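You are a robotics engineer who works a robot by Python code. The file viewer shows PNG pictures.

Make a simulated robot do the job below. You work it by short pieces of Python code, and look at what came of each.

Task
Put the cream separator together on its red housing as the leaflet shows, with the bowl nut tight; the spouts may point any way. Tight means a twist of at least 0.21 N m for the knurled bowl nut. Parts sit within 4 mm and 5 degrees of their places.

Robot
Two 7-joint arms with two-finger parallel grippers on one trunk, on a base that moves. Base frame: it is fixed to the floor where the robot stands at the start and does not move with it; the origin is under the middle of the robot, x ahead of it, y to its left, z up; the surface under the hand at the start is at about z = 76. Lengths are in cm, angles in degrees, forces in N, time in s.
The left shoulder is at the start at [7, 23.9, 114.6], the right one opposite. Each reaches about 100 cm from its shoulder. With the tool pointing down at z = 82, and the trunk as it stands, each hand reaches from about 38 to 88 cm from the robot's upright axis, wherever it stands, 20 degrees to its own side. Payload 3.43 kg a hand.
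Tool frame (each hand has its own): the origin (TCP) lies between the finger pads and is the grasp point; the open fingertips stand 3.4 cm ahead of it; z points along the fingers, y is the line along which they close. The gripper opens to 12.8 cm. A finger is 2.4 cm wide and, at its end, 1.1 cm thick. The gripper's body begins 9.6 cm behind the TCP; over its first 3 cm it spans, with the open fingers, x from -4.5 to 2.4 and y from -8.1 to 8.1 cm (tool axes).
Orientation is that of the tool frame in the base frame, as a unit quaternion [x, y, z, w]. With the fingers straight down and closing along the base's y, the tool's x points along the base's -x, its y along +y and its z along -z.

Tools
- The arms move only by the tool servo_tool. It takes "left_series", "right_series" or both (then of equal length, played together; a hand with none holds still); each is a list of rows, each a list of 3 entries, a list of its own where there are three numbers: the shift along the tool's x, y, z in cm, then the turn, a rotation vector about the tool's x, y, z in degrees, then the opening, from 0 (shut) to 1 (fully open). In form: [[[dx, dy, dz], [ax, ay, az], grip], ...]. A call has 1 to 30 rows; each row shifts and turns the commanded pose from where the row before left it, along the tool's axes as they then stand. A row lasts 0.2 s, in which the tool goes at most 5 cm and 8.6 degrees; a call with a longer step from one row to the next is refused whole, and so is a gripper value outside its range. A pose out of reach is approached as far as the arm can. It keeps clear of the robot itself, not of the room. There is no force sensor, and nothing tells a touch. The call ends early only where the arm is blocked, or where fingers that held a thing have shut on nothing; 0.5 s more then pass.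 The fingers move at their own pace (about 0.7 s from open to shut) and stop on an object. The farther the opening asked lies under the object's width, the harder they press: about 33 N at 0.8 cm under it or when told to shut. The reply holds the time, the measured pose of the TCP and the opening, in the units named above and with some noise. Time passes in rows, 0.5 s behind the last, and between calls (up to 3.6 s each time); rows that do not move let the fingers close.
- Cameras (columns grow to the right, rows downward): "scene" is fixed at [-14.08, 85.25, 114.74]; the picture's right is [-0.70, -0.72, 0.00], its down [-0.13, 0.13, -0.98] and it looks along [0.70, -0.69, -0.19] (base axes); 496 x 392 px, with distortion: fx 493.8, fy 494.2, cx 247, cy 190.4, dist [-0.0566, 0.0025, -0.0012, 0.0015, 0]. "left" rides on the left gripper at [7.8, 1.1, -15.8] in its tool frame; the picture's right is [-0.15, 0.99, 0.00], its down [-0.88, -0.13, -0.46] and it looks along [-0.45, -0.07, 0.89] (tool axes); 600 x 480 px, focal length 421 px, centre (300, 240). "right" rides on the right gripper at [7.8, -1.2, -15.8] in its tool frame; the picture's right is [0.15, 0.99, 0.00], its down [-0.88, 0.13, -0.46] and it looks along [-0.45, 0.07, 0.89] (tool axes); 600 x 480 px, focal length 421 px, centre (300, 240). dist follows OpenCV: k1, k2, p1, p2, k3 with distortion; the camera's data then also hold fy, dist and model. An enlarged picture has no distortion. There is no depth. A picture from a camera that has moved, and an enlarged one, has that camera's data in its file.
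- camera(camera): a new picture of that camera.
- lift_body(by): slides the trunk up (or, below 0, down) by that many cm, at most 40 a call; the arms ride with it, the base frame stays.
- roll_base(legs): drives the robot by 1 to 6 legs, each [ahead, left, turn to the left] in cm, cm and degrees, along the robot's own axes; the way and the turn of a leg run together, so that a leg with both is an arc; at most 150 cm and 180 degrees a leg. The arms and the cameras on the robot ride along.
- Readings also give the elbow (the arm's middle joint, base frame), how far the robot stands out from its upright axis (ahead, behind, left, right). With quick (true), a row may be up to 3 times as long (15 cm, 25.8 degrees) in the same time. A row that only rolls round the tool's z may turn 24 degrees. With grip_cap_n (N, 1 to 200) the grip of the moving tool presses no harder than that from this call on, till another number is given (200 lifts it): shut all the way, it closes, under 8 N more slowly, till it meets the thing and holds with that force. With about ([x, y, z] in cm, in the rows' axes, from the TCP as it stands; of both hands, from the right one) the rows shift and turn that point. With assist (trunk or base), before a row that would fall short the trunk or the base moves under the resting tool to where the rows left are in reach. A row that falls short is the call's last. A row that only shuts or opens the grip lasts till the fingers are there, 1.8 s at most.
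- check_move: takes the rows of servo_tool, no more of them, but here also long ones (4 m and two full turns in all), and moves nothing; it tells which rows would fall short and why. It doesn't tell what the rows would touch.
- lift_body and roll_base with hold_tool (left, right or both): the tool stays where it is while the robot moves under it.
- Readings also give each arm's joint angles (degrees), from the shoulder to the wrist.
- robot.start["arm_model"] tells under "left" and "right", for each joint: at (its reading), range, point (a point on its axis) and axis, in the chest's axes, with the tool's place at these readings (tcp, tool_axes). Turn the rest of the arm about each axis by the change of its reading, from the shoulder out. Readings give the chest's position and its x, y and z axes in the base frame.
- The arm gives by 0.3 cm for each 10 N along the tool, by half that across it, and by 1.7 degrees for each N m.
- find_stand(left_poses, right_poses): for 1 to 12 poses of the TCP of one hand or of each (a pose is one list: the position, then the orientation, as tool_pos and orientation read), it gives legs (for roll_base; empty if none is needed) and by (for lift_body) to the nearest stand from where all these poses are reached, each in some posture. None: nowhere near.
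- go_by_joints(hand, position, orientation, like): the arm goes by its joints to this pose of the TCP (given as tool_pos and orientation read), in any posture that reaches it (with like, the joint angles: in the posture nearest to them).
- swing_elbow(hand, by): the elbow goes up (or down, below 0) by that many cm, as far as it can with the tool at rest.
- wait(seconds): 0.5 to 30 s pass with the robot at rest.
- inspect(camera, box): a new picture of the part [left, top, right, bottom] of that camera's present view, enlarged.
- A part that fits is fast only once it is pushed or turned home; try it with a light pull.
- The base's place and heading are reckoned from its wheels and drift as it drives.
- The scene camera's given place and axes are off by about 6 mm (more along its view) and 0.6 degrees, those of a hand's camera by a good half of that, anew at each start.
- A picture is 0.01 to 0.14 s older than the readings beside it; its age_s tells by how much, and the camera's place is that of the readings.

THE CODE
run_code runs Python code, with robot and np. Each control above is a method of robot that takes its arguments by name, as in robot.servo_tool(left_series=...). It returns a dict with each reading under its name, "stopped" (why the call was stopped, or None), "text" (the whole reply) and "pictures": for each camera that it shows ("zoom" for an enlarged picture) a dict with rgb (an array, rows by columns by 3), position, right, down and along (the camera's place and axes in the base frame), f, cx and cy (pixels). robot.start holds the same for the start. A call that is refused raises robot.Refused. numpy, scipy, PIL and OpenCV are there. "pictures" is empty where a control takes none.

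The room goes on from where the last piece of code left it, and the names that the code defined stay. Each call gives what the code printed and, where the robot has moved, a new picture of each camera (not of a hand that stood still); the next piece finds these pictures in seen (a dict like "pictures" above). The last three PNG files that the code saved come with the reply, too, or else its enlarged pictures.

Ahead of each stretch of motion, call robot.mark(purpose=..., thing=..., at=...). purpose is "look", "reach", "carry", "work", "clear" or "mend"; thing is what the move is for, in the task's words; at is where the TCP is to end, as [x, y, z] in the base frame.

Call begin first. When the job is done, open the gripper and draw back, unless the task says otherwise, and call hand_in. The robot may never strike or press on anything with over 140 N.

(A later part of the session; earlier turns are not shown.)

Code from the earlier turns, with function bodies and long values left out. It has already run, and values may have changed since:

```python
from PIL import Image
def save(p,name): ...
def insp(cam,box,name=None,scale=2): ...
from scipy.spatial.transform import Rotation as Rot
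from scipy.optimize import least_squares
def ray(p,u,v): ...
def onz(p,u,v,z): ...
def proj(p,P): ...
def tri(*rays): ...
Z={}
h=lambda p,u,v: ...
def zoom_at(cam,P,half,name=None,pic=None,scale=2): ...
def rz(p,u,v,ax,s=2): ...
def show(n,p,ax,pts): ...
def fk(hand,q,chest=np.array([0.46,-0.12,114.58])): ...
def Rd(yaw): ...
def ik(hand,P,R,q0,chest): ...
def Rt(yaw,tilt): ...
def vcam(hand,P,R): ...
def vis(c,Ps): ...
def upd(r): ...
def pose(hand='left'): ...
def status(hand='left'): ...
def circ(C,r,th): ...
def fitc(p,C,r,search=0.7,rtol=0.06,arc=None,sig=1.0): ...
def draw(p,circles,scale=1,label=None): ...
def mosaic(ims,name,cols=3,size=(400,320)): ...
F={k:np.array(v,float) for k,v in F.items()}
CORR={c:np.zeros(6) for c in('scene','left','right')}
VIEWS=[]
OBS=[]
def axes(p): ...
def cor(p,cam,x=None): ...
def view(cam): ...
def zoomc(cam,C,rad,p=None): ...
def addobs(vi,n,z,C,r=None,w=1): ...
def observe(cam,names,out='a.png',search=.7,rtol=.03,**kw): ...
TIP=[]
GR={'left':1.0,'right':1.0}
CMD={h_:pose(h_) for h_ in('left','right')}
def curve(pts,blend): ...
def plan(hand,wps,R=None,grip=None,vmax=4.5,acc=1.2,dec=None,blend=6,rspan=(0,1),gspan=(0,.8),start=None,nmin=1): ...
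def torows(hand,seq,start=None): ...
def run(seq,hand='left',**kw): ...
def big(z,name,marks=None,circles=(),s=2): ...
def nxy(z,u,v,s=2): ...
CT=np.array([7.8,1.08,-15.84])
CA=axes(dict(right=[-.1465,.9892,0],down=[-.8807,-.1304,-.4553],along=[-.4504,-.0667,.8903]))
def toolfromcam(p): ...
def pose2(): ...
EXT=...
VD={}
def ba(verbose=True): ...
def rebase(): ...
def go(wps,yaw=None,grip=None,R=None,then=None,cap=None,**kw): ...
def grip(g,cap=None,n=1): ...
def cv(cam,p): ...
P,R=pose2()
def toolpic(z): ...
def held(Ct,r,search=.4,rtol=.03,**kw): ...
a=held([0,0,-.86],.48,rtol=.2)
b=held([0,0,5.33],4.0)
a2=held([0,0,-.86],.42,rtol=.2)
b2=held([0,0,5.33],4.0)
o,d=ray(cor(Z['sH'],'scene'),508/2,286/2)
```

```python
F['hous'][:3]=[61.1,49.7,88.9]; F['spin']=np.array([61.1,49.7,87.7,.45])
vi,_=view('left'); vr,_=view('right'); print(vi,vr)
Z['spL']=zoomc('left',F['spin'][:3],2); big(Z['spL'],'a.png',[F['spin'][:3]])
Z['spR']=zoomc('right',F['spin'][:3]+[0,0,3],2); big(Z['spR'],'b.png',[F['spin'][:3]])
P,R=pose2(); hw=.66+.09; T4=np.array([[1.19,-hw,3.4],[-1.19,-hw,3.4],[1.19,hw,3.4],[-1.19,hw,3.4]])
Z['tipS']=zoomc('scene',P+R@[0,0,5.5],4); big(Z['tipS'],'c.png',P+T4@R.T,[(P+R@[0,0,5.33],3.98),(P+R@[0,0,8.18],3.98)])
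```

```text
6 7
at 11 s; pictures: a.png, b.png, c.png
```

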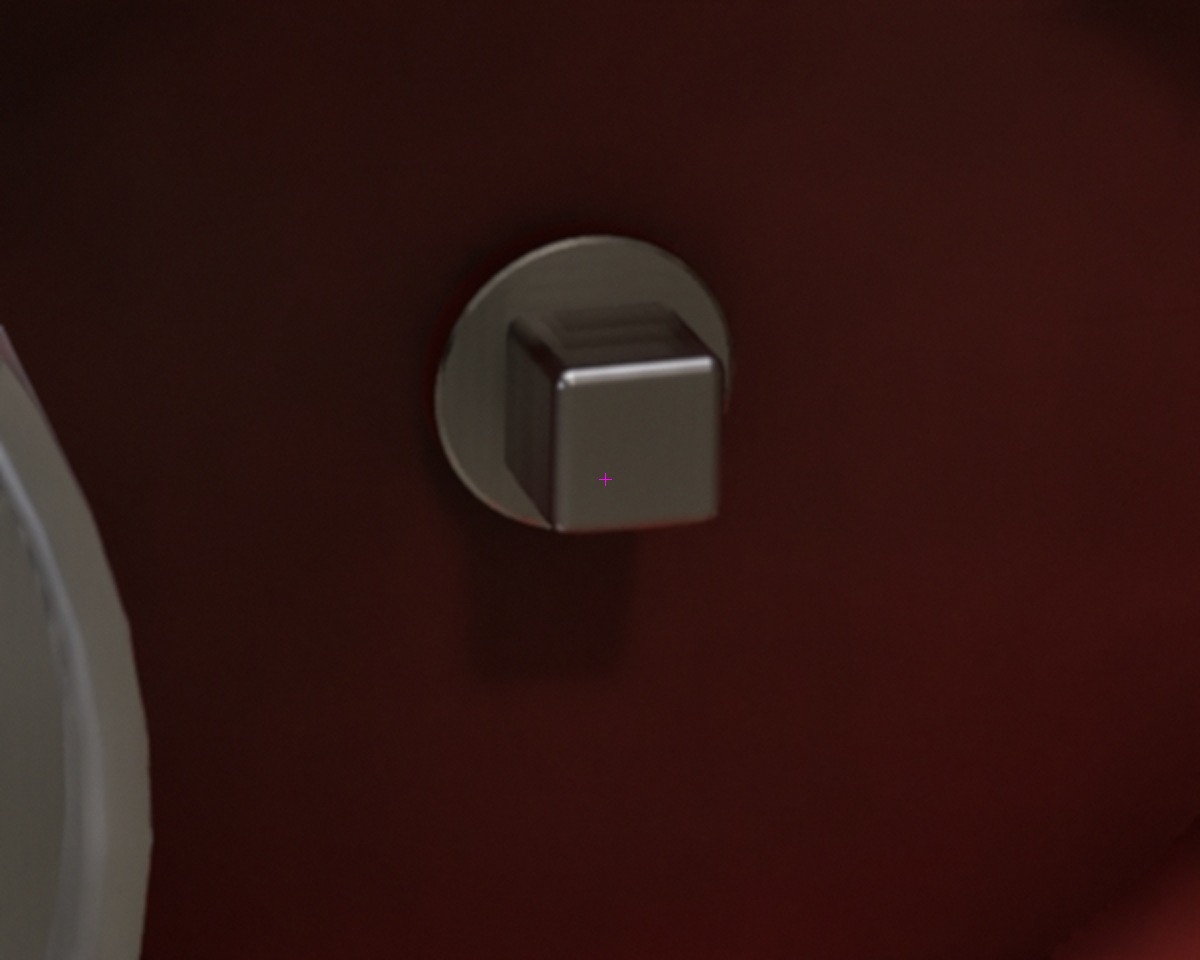

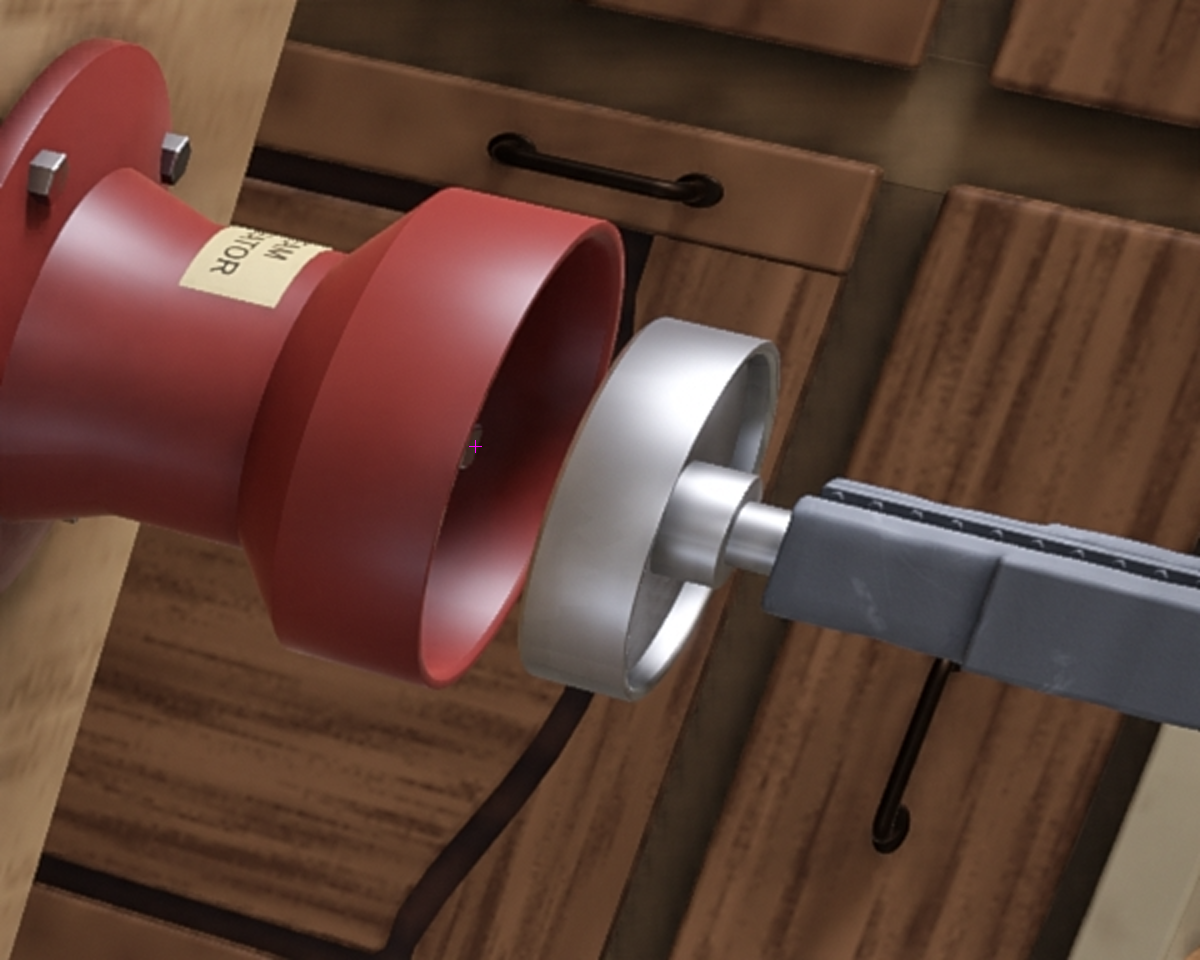

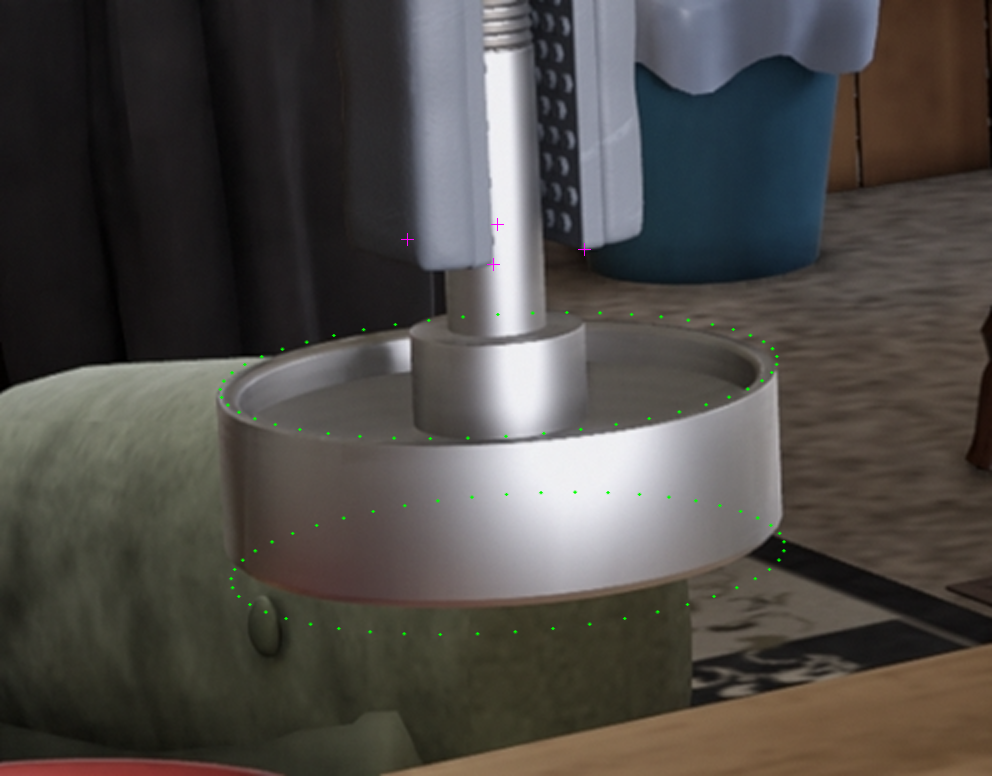

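```python
def man(v,n,z,u,vv,w=1):
    OBS[:]=[o for o in OBS if not(o['v']==v and o['n']==n)]; OBS.append(dict(v=v,n=n,xy=nxy(z,u,vv),s=None,w=w))
man(6,'spin',Z['spL'],638,447); man(0,'spin',Z['sH'],507,285); man(7,'spin',Z['spR'],471,446,.5)
EXT+=[(0,6,1,-1,.66,nxy(Z['tipS'],583,248)),(0,6,1,1,.66,nxy(Z['tipS'],493,264)),(7,6,1,1,.66,nxy(Z['spR'],826,484))]
observe('right',['hous','d1','d2','d3','float','pegB','hood','bluein'],'a.png',search=.5)
observe('left',['hous'],'b.png',search=.5,sig=1.5)
ba()
def pic(z,vi):
    """zoom z of view vi with all corrections"""
    v=VIEWS[vi]; d=VD.get(vi,np.zeros(6)); A=Rot.from_rotvec(np.radians(d[3:])).as_matrix()@axes(v['p']); q=dict(z); q.update(position=np.array(v['p']['position'])+d[:3],right=A[:,0],down=A[:,1],along=A[:,2]); return cor(q,v['cam'])
z=pic(Z['spL'],6); cs=np.array([onz(z,u/2,v/2,F['spin'][2]-.05) for u,v in[(556,372),(720,356),(717,517),(553,532)]]); print(cs,[np.degrees(np.arctan2(*(cs[i]-cs[i-1])[1::-1])).round(1) for i in range(4)])
print('collar',rz(z,583,383,F['spin']),rz(z,583,383,F['spin']))
```

```text
7 right hous [61.054 49.702 88.869] d [-0.05  0.   -0.03] r 5.476 rms 0.42 in 0.81
7 right d1 [60.     9.27  78.938] d [ 0.17 -0.11 -0.13] r 0.730 rms 0.53 in 0.84
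7 right d2 [46.657  2.479 79.756] d [ 0.2  -0.09 -0.12] r 0.772 rms 0.39 in 0.90
7 right d3 [ 44.413 -33.338  78.993] d [ 0.14 -0.07 -0.04] r 0.755 rms 0.42 in 0.96
7 right float [ 45.525 -41.562  79.183] d [ 0.09 -0.05 -0.02] r 0.639 rms 0.31 in 0.84
7 right pegB [ 45.385 -16.478  78.859] d [ 0.15 -0.08 -0.08] r 1.096 rms 0.27 in 0.83
7 right hood [56.968 -5.204 82.356] d [ 0.15 -0.1  -0.09] r 1.676 rms 0.36 in 0.88
7 right bluein [70.406  8.963 80.851] d [ 0.15 -0.13 -0.14] r 2.884 rms 0.35 in 1.00
6 left hous [60.968 49.91  88.905] d [-0.13  0.21  0.  ] r 5.606 rms 0.27 in 0.78
cost 12.2 n 98 {'scene': array([ 0.377, -0.253, -0.414,  0.074,  0.013,  0.18 ]), 'left': array([ 0.229, -0.015, -0.124, -0.082, -0.257,  0.288]), 'right': array([ 0.159, -0.281,  0.35 ,  0.085,  0.22 ,  0.09 ])} [-0.013  0.042 -0.006]
d1 [59.84  9.41 79.06  0.76] [0.06 0.05 0.06]
d2 [46.48  2.6  79.87  0.76] [0.05 0.05 0.06]
d3 [ 44.27 -33.23  79.03   0.76] [0.09 0.09 0.07]
hood [56.82 -5.07 82.44  1.7 ] [0.06 0.06 0.06]
nut [48.4  -7.43 78.24  1.5 ] [0.07 0.06 0.06]
float [ 45.42 -41.46  79.21   0.65] [0.11 0.1  0.08]
white [ 55.1  -24.03  80.73   5.65] [0.09 0.09 0.08]
yellow [ 69.36 -13.4   80.54   5.65] [0.09 0.11 0.19]
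blue [70.25  9.11 80.53  5.65] [0.07 0.07 0.16]
tank [ 63.42 -42.66  85.81   9.7 ] [0.11 0.1  0.09]
bowl [48.08 12.13 79.3   3.98] [0.06 0.05 0.11]
pegA [45.86 -6.87 78.96  1.13] [0.06 0.06 0.06]
pegB [ 45.24 -16.36  78.94   1.13] [0.07 0.07 0.07]
hous [60.88 49.85 89.06  5.6 ] [0.07 0.07 0.08]
bluein [70.25  9.11 80.97  2.91] [0.06 0.07 0.07]
yelin [ 69.36 -13.4   80.16   2.1 ] [0.09 0.11 0.19]
stem [48.11 12.11 85.49  0.48] [0.05 0.05 0.06]
spin [60.88 49.85 87.84  0.45] [0.07 0.07 0.09]
1 [ 0.    0.   -0.01 -0.02 -0.    0.01]
2 [ 0.01 -0.   -0.   -0.   -0.03  0.  ]
3 [ 0.02  0.03 -0.01  0.03 -0.03  0.01]
4 [ 0.02  0.02  0.   -0.01 -0.01 -0.05]
5 [-0.01 -0.03  0.01 -0.05  0.02 -0.02]
6 [-0.    0.    0.   -0.02  0.02  0.01]
7 [-0.02 -0.02 -0.    0.05  0.02  0.06]
big []
[[60.373 49.404 87.789]
 [60.419 50.337 87.789]
 [61.372 50.303 87.789]
 [61.32  49.356 87.789]] [np.float64(177.1), np.float64(87.2), np.float64(-2.0), np.float64(-93.1)]
collar (0.0, 86.44) (0.0, 86.44)
at 11 s; pictures: a.png, b.png
```

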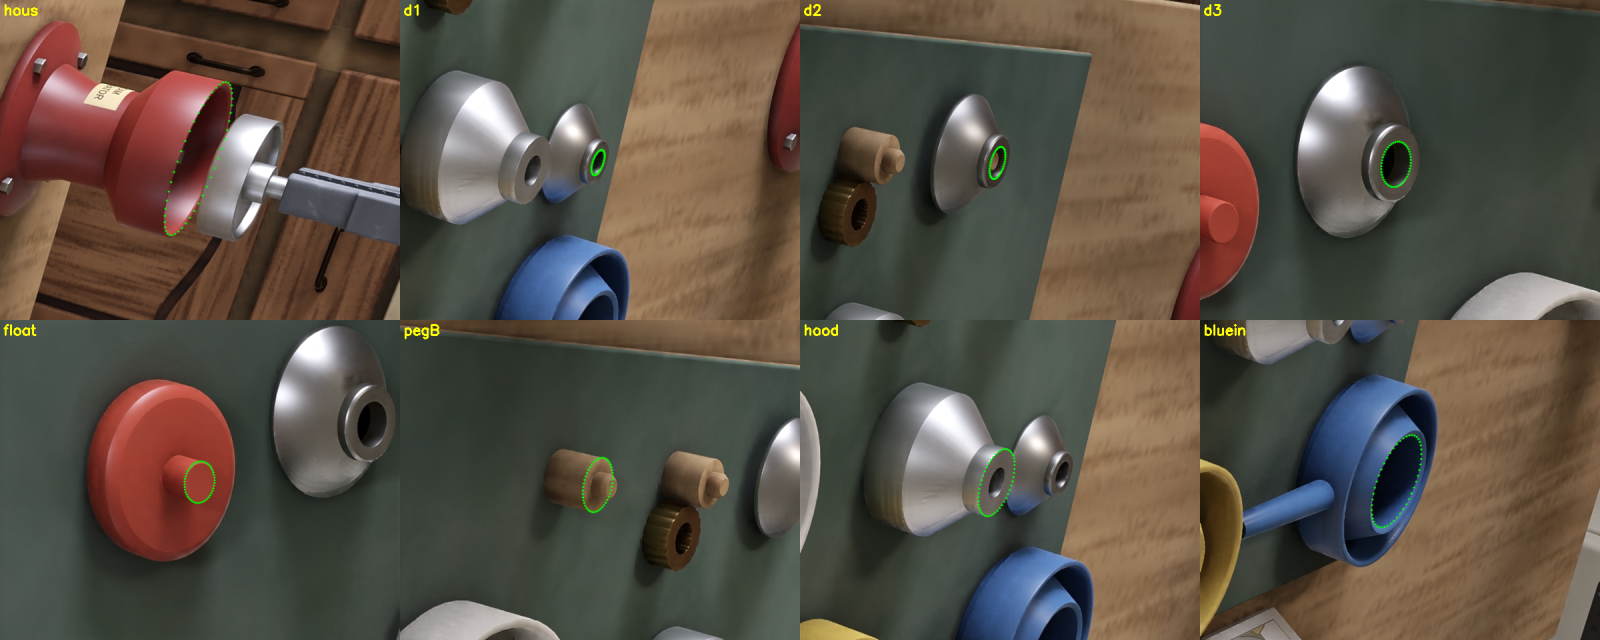

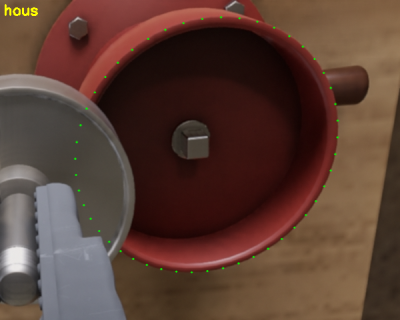

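```python
H=np.array([60.88,49.85])
def at(z,dx=0,dy=0): return np.array([H[0]+dx,H[1]+dy,z])
go([at(100),at(96.2)],0,blend=3,dec=.7)
def check(circles,half=6,names=('a.png','b.png'),marks=None):
    C=np.mean([c for c,r in circles],axis=0)
    for cam,n in zip(('scene','right'),names): Z['chk'+cam]=zoomc(cam,C,half); big(Z['chk'+cam],n,marks,circles)
P,R=pose2(); print(P,P+R@[0,0,7.87])
check([(at(89.06),5.6),(at(P[2]-5.4),3.98),(at(P[2]-4.55),1.25)],5)
```

```text
t 13.1 left [60.79 50.02 96.3 ] yaw 0.23 lean [0.11 0.  ] w 1.32 q [96.1, 66.3, -90.2, 67.1, 90.1, -95.5, 0.8] stop None
   err [-0.09  0.17  0.1 ] [-0.   -0.11  0.23]
[60.792 49.983 96.365] [60.82  49.984 88.495]
at 13 s; pictures: scene, left, a.png, b.png
```

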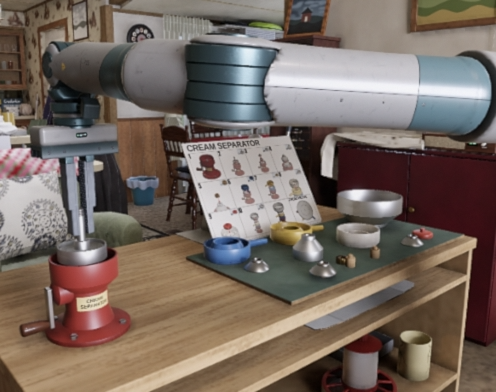

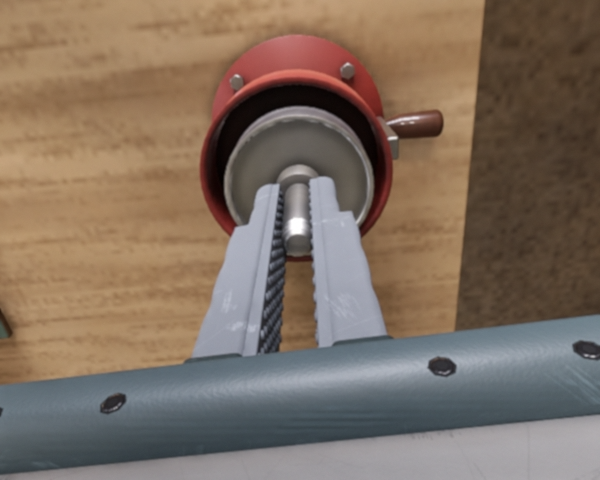

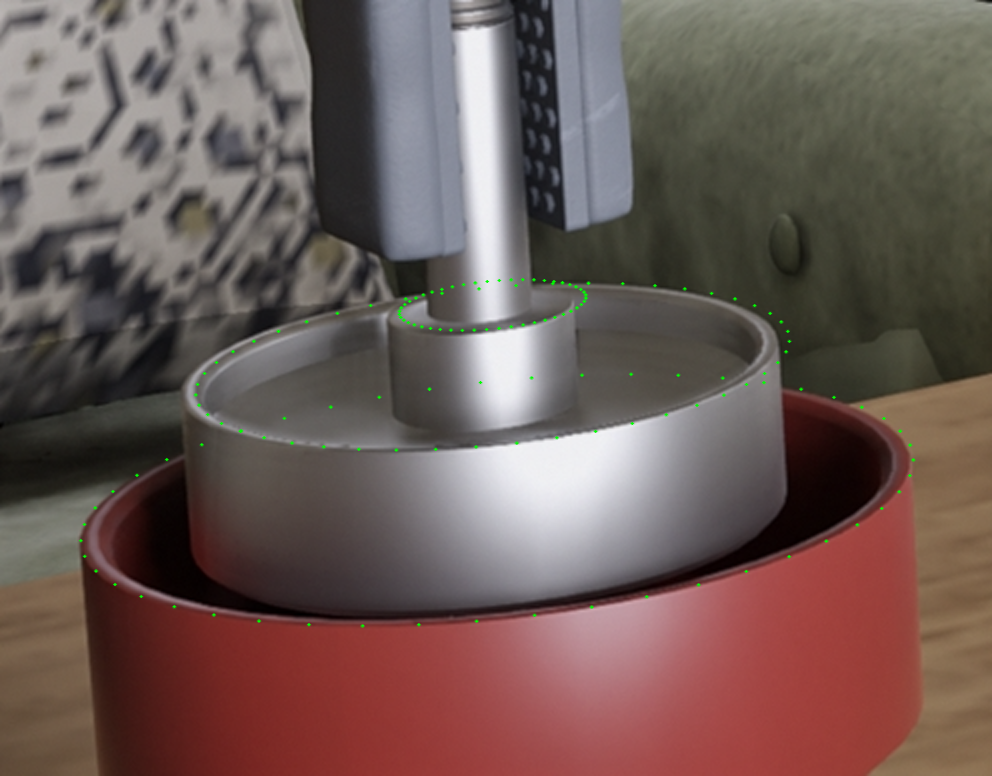

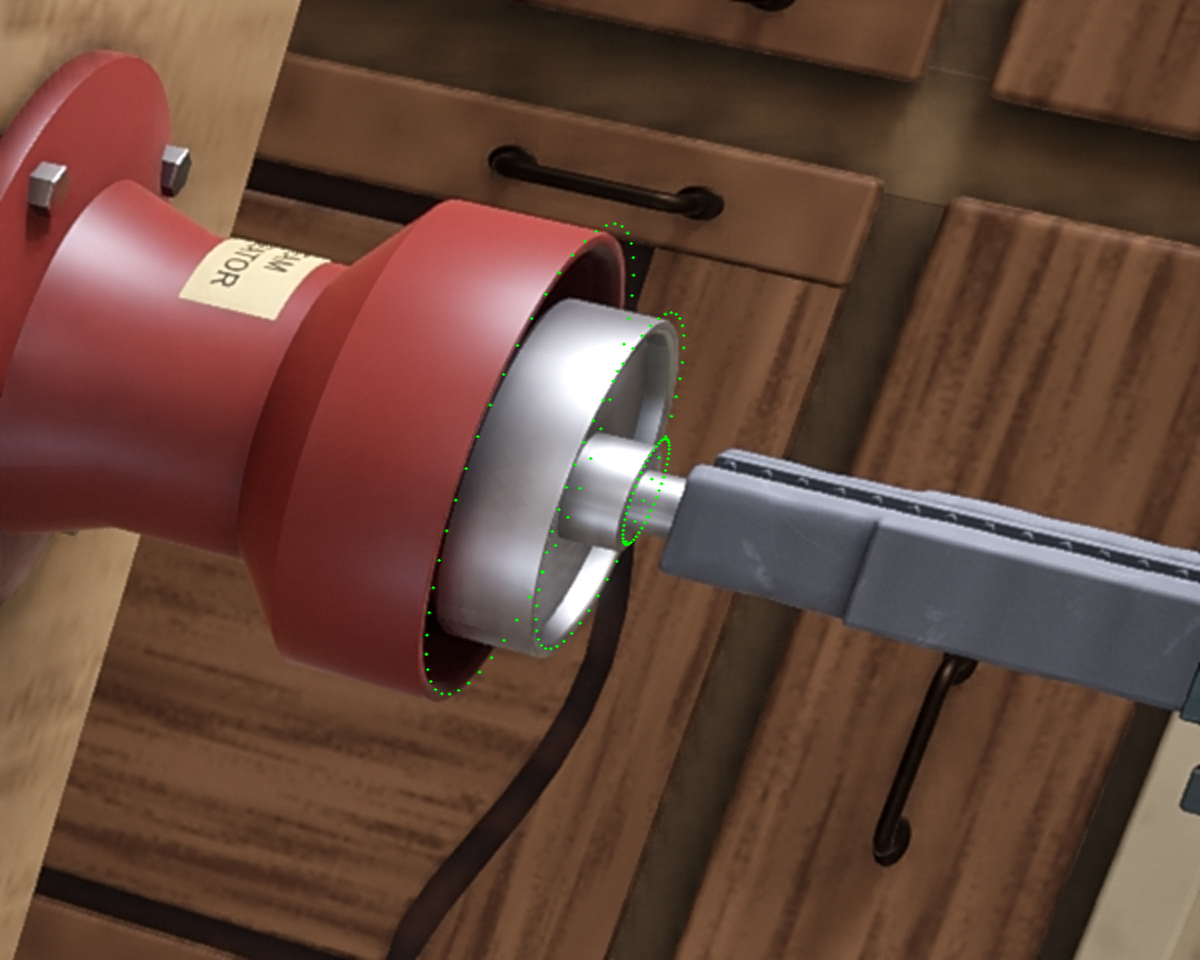

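```python
def rel(steps,g=None,cap=None):
    """steps: (dx,dy,dz[,dyaw[,grip]]) in base axes from the commanded pose"""
    P,R=CMD['left']; seq=[]; gg=GR['left'] if g is None else g
    for s in steps:
        P=P+np.array(s[:3],float)
        if len(s)>3: R=Rot.from_euler('z',s[3],degrees=True).as_matrix()@R
        if len(s)>4: gg=s[4]
        seq.append((P,R,gg))
    return run(seq,**({} if cap is None else dict(grip_cap_n=cap)))
rel([(.02,-.15,-.3),(0,0,-.25),(0,0,-.25),(0,0,-.25)])
print(CMD['left'][0],pose2()[0])
def sfit(C,r,search=.6,rtol=.03,cam='scene',**kw):
    z=zoomc(cam,C,r+1); C2,r2,rms,sh,E=fitc(z,C,r,search,rtol,**kw)
    o=z['position']; d=C2-o; t=((np.array(C)[:2]-o[:2])@d[:2])/(d[:2]@d[:2]); C3=o+t*d
    print(cam,'fit',C3,'off',(C3-C).round(2),'r %.2f rms %.2f in %.2f'%(r2*t,rms,sh)); return C3,draw(z,[(C2,r2)],2)
c,im=sfit(at(pose2()[0][2]-4.6),1.25); Image.fromarray(im).save('a.png')
```

```text
t 14.2 left [60.8  49.76 95.29] yaw 0.23 lean [0.11 0.  ] w 1.32 q [94.9, 66.4, -90.2, 67.6, 90.1, -94.3, 1.2] stop None
   err [-0.1   0.06  0.14] [-0.   -0.11  0.23]
[60.9  49.7  95.15] [60.82  49.738 95.219]
scene fit [60.888 49.868 90.762] off [0.01 0.02 0.14] r 1.34 rms 0.58 in 0.60
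at 14 s; pictures: scene, left, a.png
```

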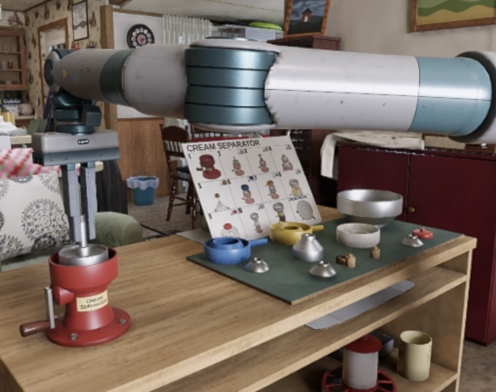

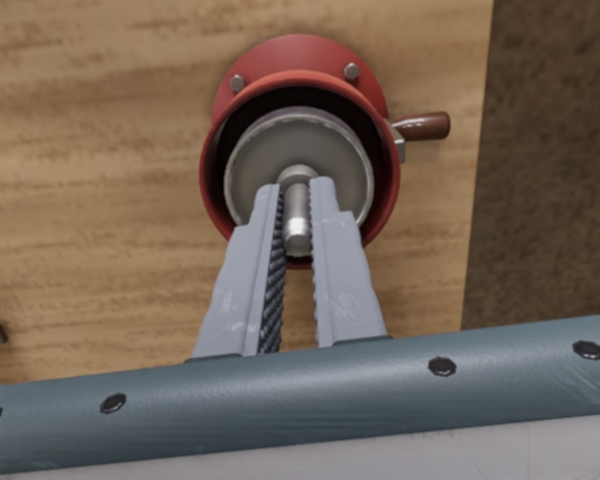

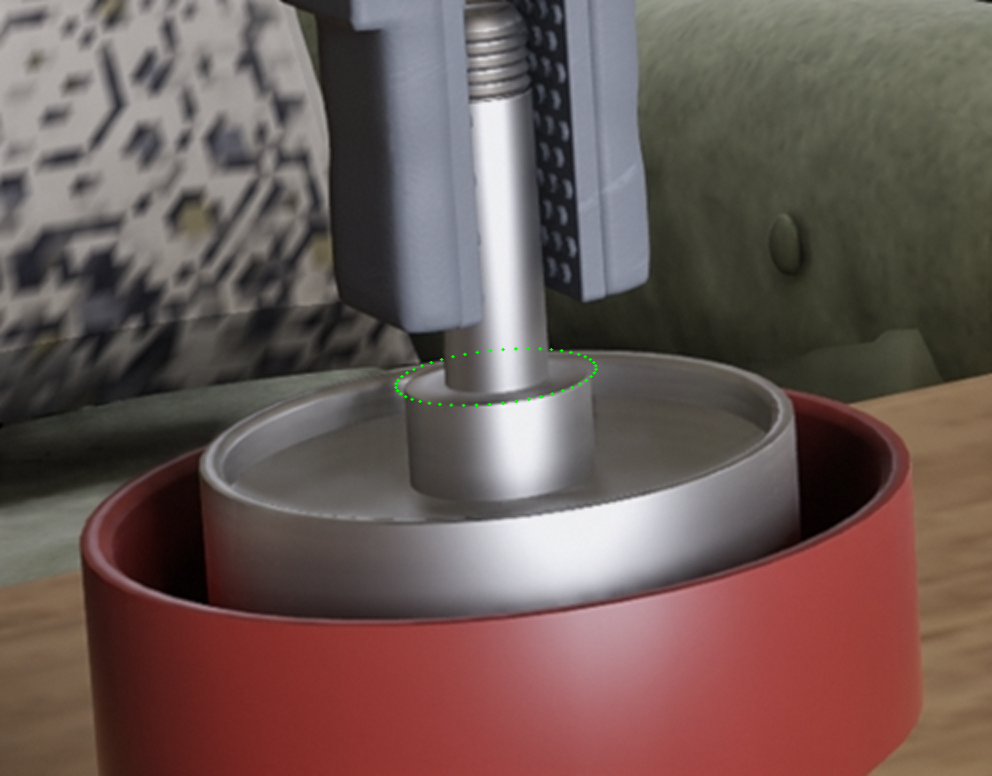

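```python
rel([(0,.05,-.35),(0,0,-.35),(0,0,-.3),(0,0,-.2)])
print(CMD['left'][0],pose2()[0])
a2=held([0,0,-.86],.49,rtol=.05)
check([(at(89.06),5.6),(at(94.31-5.4),3.98),(at(94.31-4.6),1.25)],5)
```

```text
t 15.3 left [60.85 49.58 95.25] yaw 0.23 lean [-0.12  0.69] w 1.32 q [94.5, 65.9, -90.2, 67.2, 89.5, -94.3, 1.2] stop None
   err [-0.05 -0.17  1.3 ] [0.69 0.11 0.23]
[60.9  49.75 93.95] [60.838 49.605 95.305]
held [-0.049 -0.023 -0.86 ] r 0.515 rms 0.49 in 0.58
at 15 s; pictures: scene, a.png, b.png
```

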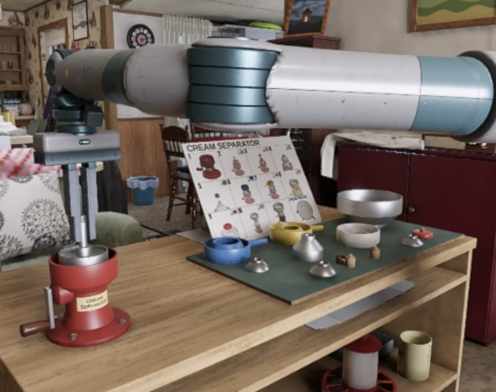

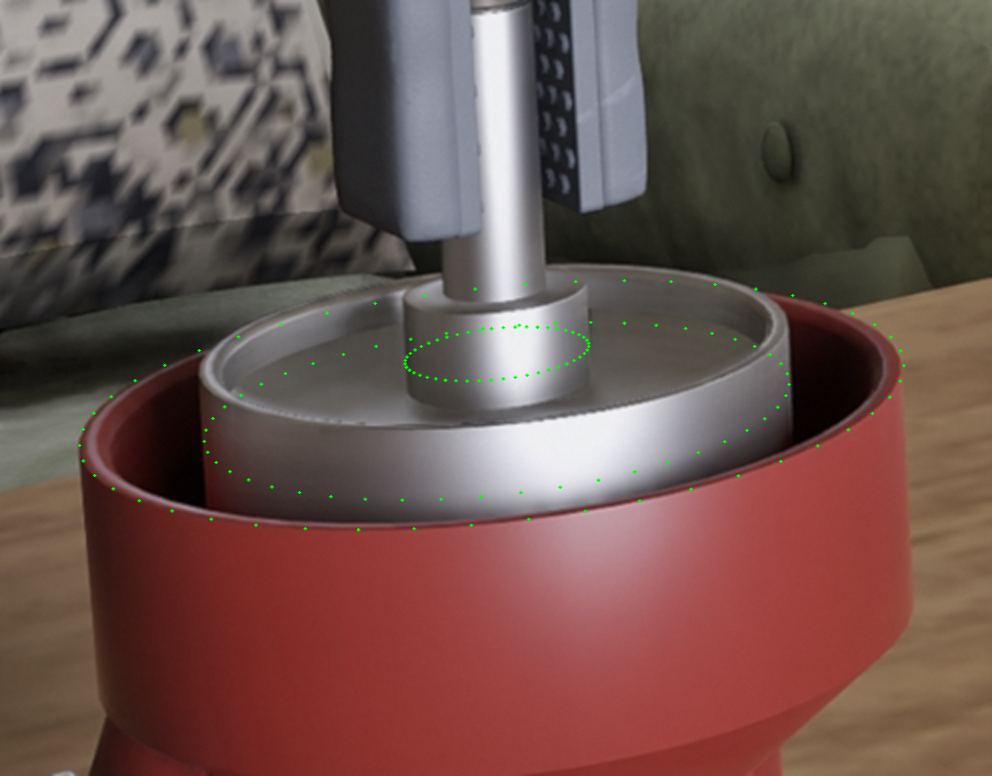

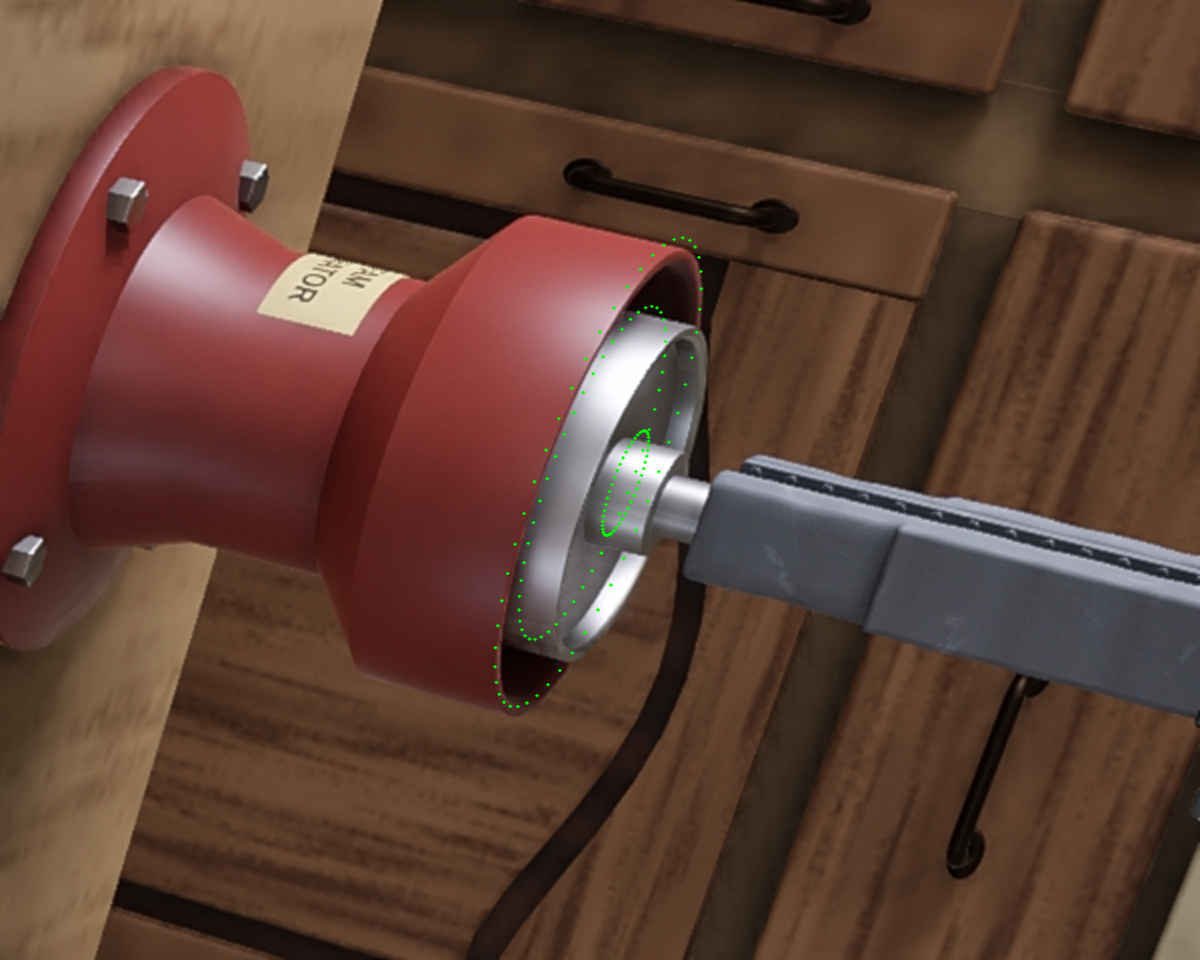

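```python
robot.mark(purpose='work',thing='bowl base',at=at(94.3).tolist())
rel([(0,.03,.5),(0,0,.3,-3)]+[(0,0,0,-5)]*4); print(pose2()[0])
for i in range(3):
    if abs(pose2()[0][2]-95.27)>.2: break
    rel([(0,0,0,-5)]*5); print(pose2()[0])
check([(at(89.06),5.6),(at(94.31-5.4),3.98),(at(94.31-4.6),1.25)],5,names=('a.png',))
```

```text
t 17.0 left [60.9  49.74 94.71] yaw -23.07 lean [0.09 0.45] w 1.32 q [96.2, 66.4, -92.7, 68.0, 90.8, -93.5, -21.7] stop None
   err [-0.   -0.04 -0.04] [ 0.45 -0.09 -0.07]
[60.93  49.746 94.691]
at 17 s; pictures: scene, left, a.png
```

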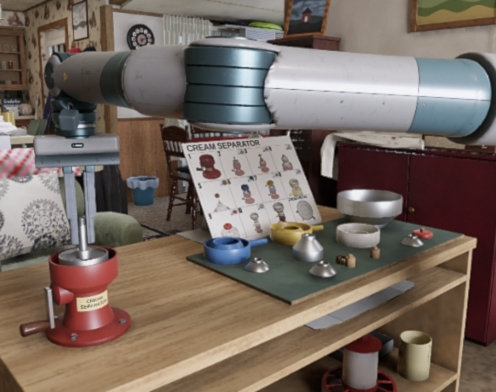

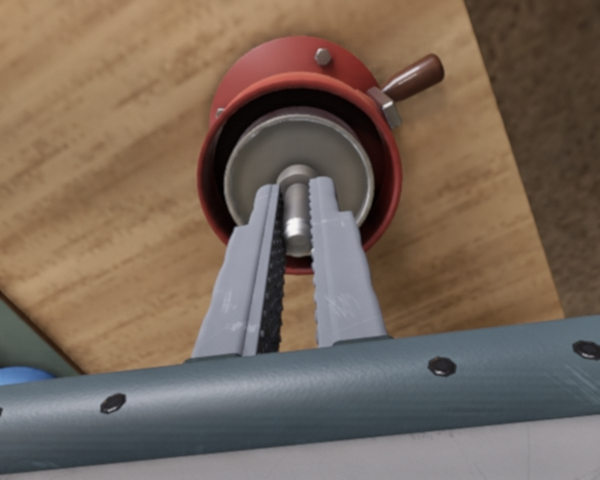

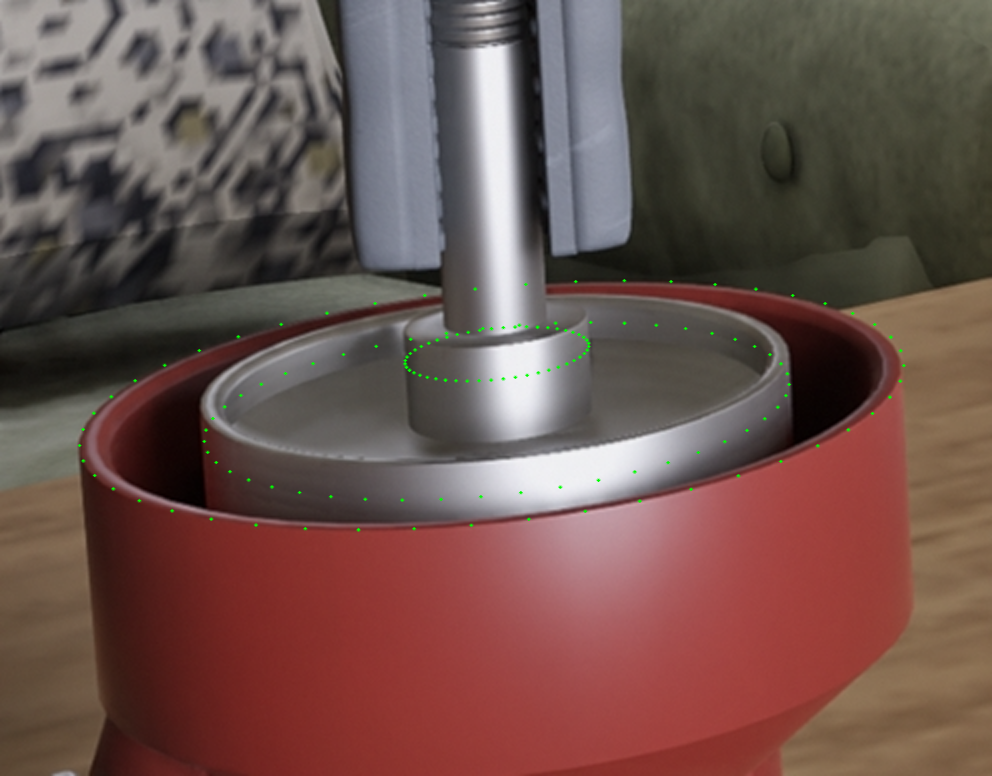

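```python
rel([(0,0,-.3),(0,0,-.3),(0,0,-.25)]); print(CMD['left'][0],pose2()[0])
a2=held([0,0,-.86],.49,rtol=.05)
check([(at(89.06),5.6),(at(94.31-5.4),3.98),(at(94.31-4.6),1.25)],5,names=('a.png',))
```

```text
t 17.8 left [60.89 49.84 94.22] yaw -23.18 lean [0.09 0.45] w 1.32 q [95.6, 66.4, -92.7, 68.0, 90.7, -92.8, -21.8] stop None
   err [-0.01  0.06  0.32] [ 0.45 -0.09 -0.18]
[60.9  49.78 93.9 ] [60.891 49.763 94.203]
held [-0.058  0.035 -0.86 ] r 0.516 rms 0.45 in 0.47
at 18 s; pictures: scene, left, a.png
```

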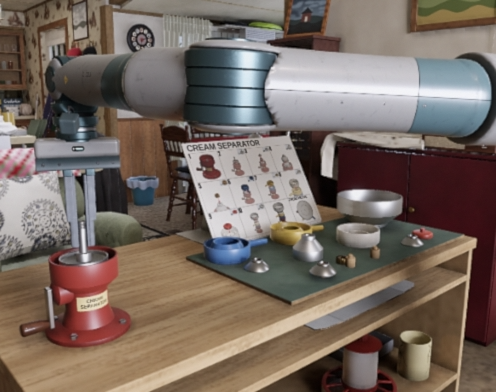

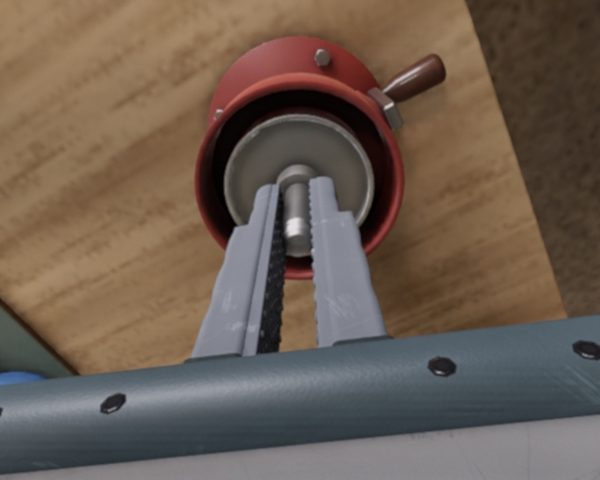

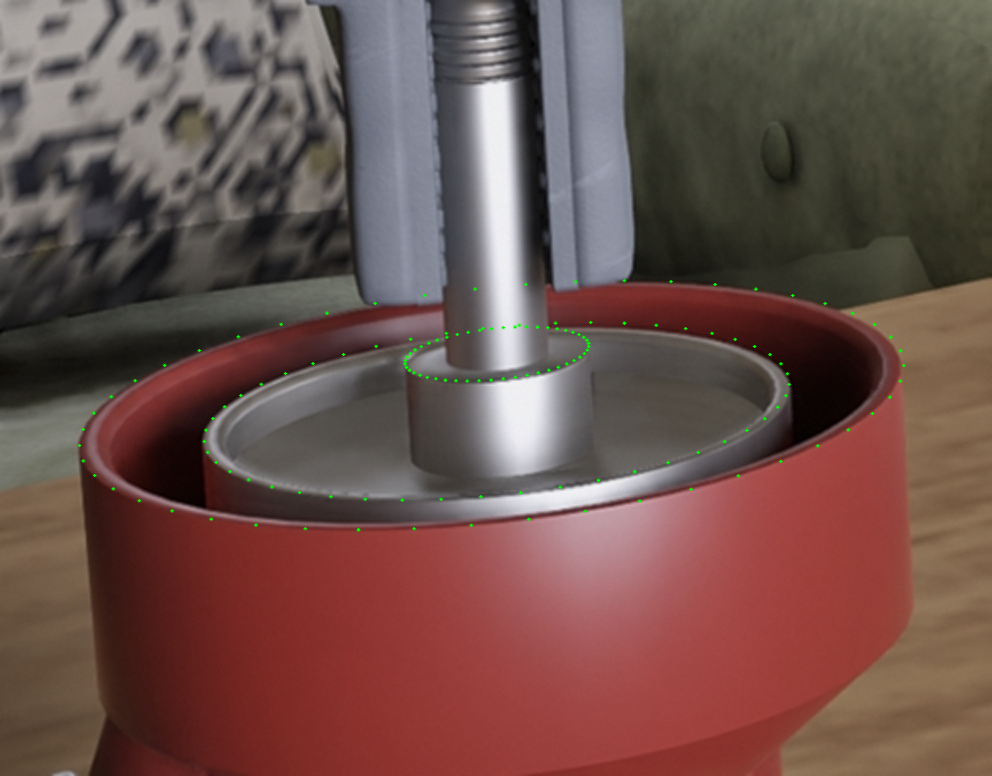

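```python
def leave(wps,yaw,g_open,g_end=None,R=None,**kw):
    """ease pressure while opening, then go on along wps"""
    P,R0=CMD['left']; Pm,Rm=pose2(); P1=np.array([P[0],P[1],max(P[2],Pm[2])])
    g0=GR['left']; GR['left']=g_open
    seq=[(P1,R0,g_open),(P1,R0,g_open)]+plan('left',wps,Rd(yaw) if R is None else R,g_open if g_end is None else g_end,start=(P1,R0),**kw); GR['left']=g0
    return run(seq)
robot.mark(purpose='clear',thing='bowl base',at=at(100).tolist())
rel([(0,0,.3,0,.3),(0,0,0,0,.3)])
d=F['d1'][:3]; robot.mark(purpose='reach',thing='first disc',at=(d+[0,0,2.95]).tolist())
go([at(104),[d[0],d[1]+6,96],d+[0,0,5.5]],-23,.3,blend=5)
observe('left',['d1'],'a.png',search=.4,sig=1.5)
F['stem2']=np.r_[at(95.13),.5]
Z['st']=zoomc('scene',at(92),2); big(Z['st'],'b.png',None,[(at(95.13),.5),(at(89.7),1.25),(at(88.9),3.98)])
Z['stR']=zoomc('right',at(92),2); big(Z['stR'],'c.png',None,[(at(95.13),.5),(at(89.7),1.25),(at(89.06),5.6)])
```

```text
t 18.4 left [60.87 49.62 94.16] yaw -23.32 lean [-0.34  0.07] w 3.82 q [95.5, 66.3, -92.6, 67.6, 91.0, -93.2, -22.1] stop None
   err [-0.03 -0.16 -0.04] [ 0.07  0.34 -0.32]
t 22.8 left [60.09  9.54 84.77] yaw -23.07 lean [0.14 0.09] w 3.82 q [86.3, 44.2, -94.0, 103.0, 85.8, -84.1, 35.8] stop None
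   err [0.25 0.13 0.21] [ 0.09 -0.14 -0.07]
8 left d1 [59.892  9.437 79.071] d [0.06 0.03 0.01] r 0.760 rms 0.40 in 0.97
at 23 s; pictures: scene, left, a.png, b.png, c.png
```

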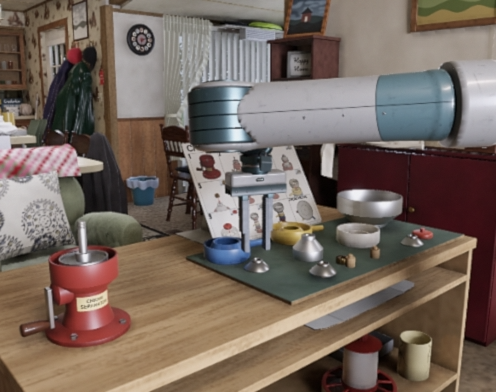

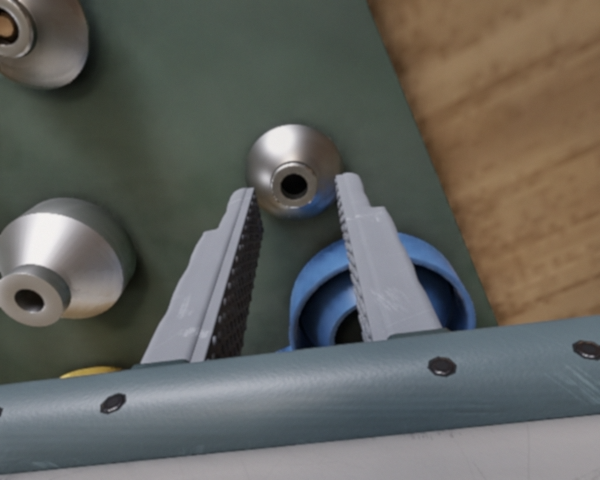

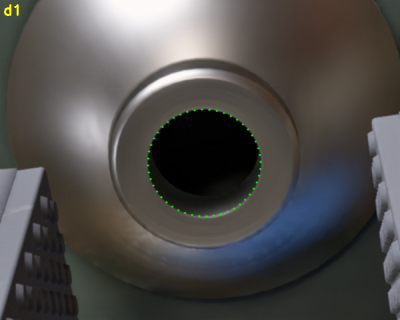

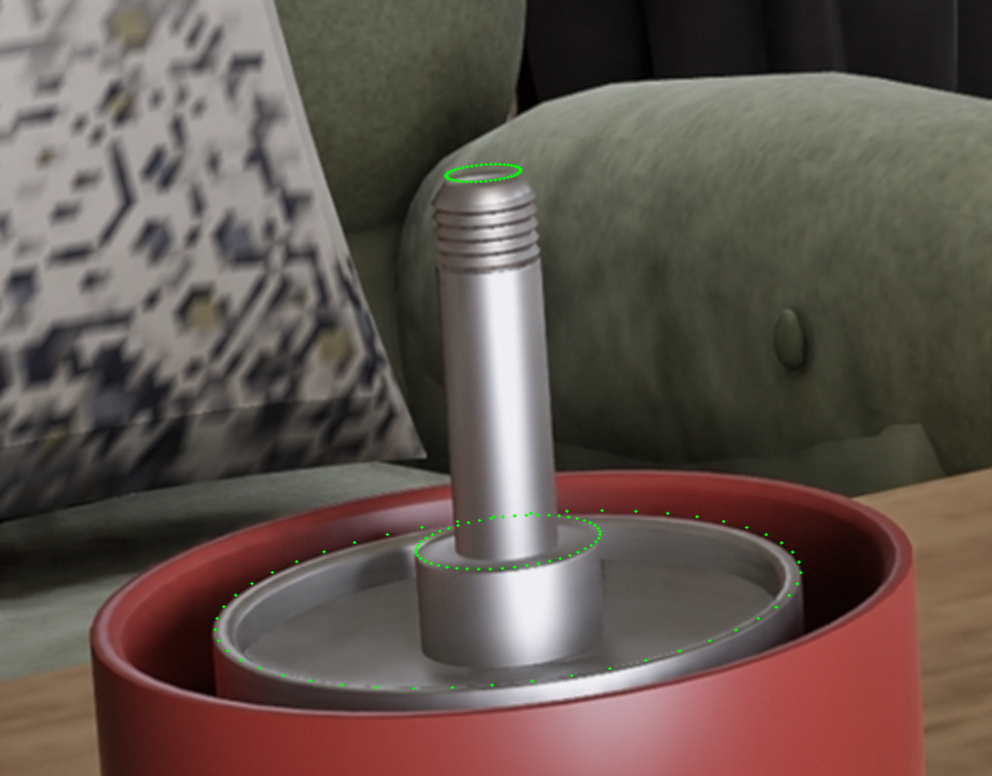

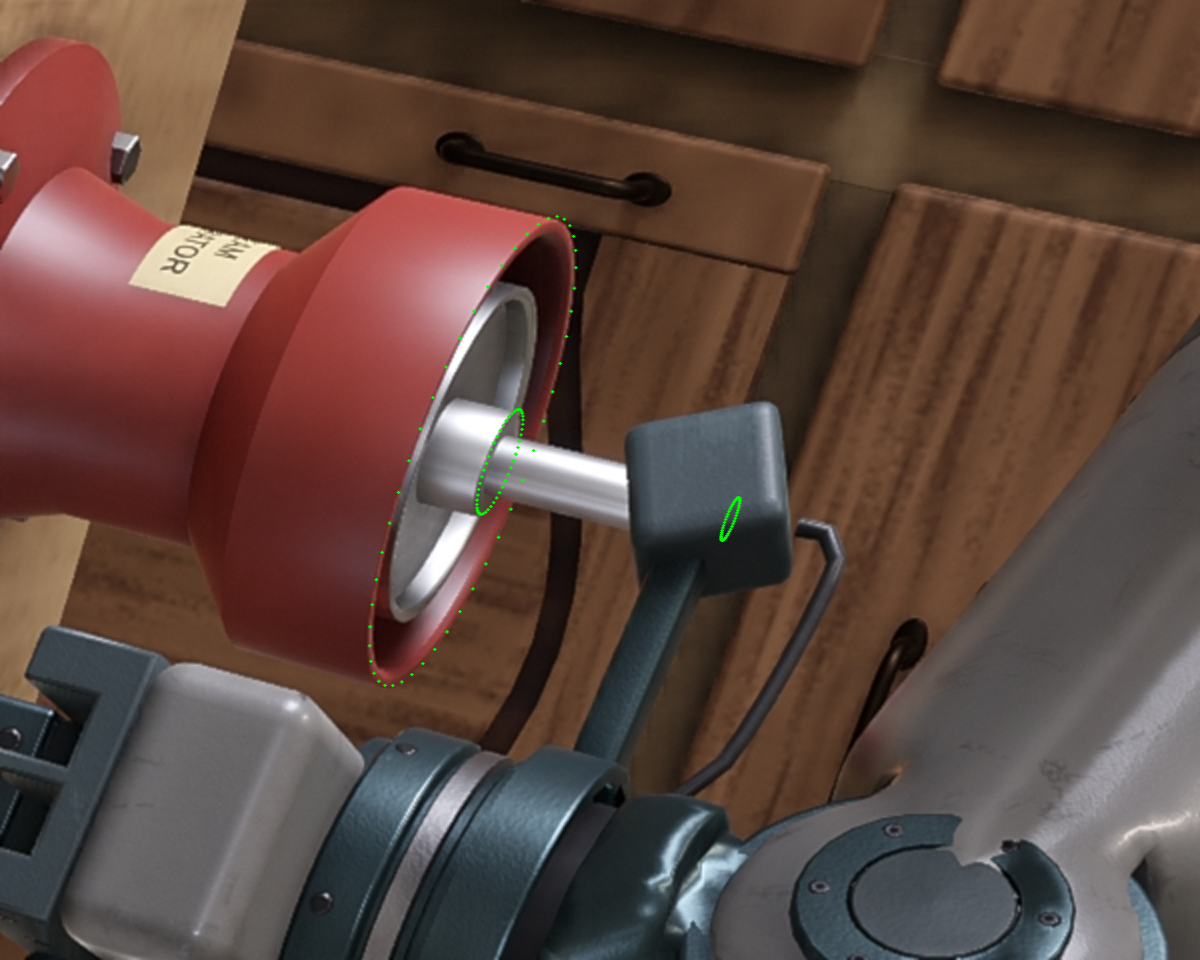

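```python
def fine(target,n=4,g=None,kxy=.8,kz=0.,cap=None,then=None,lat=.5):
    """short straight approach; sideways correction in the first part"""
    Pc=CMD['left'][0]; Pm=pose2()[0]; e=(Pm-Pc)*[kxy,kxy,kz]; CMD['left']=(Pc+e,CMD['left'][1]); D=np.array(target)-Pc-e
    t=np.linspace(0,1,n+1); f=1-(1-t)**1.7; fl=np.clip(t/lat,0,1); g0=GR['left']; g1=g0 if g is None else g
    st=[(D[0]*a,D[1]*a,D[2]*b,0,g0+(g1-g0)*c) for a,b,c in zip(np.diff(fl),np.diff(f),fl[1:])]
    if then is not None: st.append((0,0,0,0,then))
    return rel(st,cap=cap)
ba(False); d=F['d1'][:3]; print(d)
fine(d+[0,0,2.96]); P,R=pose2(); print(P-d)
big(zoomc('scene',d,2),'a.png',[P+R@[0,0,3.4]]); a=held([0,0,P[2]-d[2]],.76)
```

```text
cost 12.5 n 100 {'scene': array([ 0.403, -0.223, -0.413,  0.094, -0.008,  0.197]), 'left': array([ 0.223, -0.024, -0.127, -0.11 , -0.241,  0.284]), 'right': array([ 0.156, -0.259,  0.357,  0.08 ,  0.229,  0.07 ])} [-0.013  0.043 -0.007]
big []
[59.86   9.42  79.064]
t 23.9 left [59.92  9.48 82.25] yaw -23.07 lean [0.14 0.09] w 3.82 q [84.1, 43.8, -94.5, 102.5, 83.9, -82.4, 35.9] stop None
   err [0.06 0.06 0.23] [ 0.09 -0.14 -0.07]
[0.072 0.069 3.24 ]
held [ 0.066 -0.116  3.24 ] r 0.764 rms 0.42 in 0.93
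at 24 s; pictures: scene, left, a.png
```

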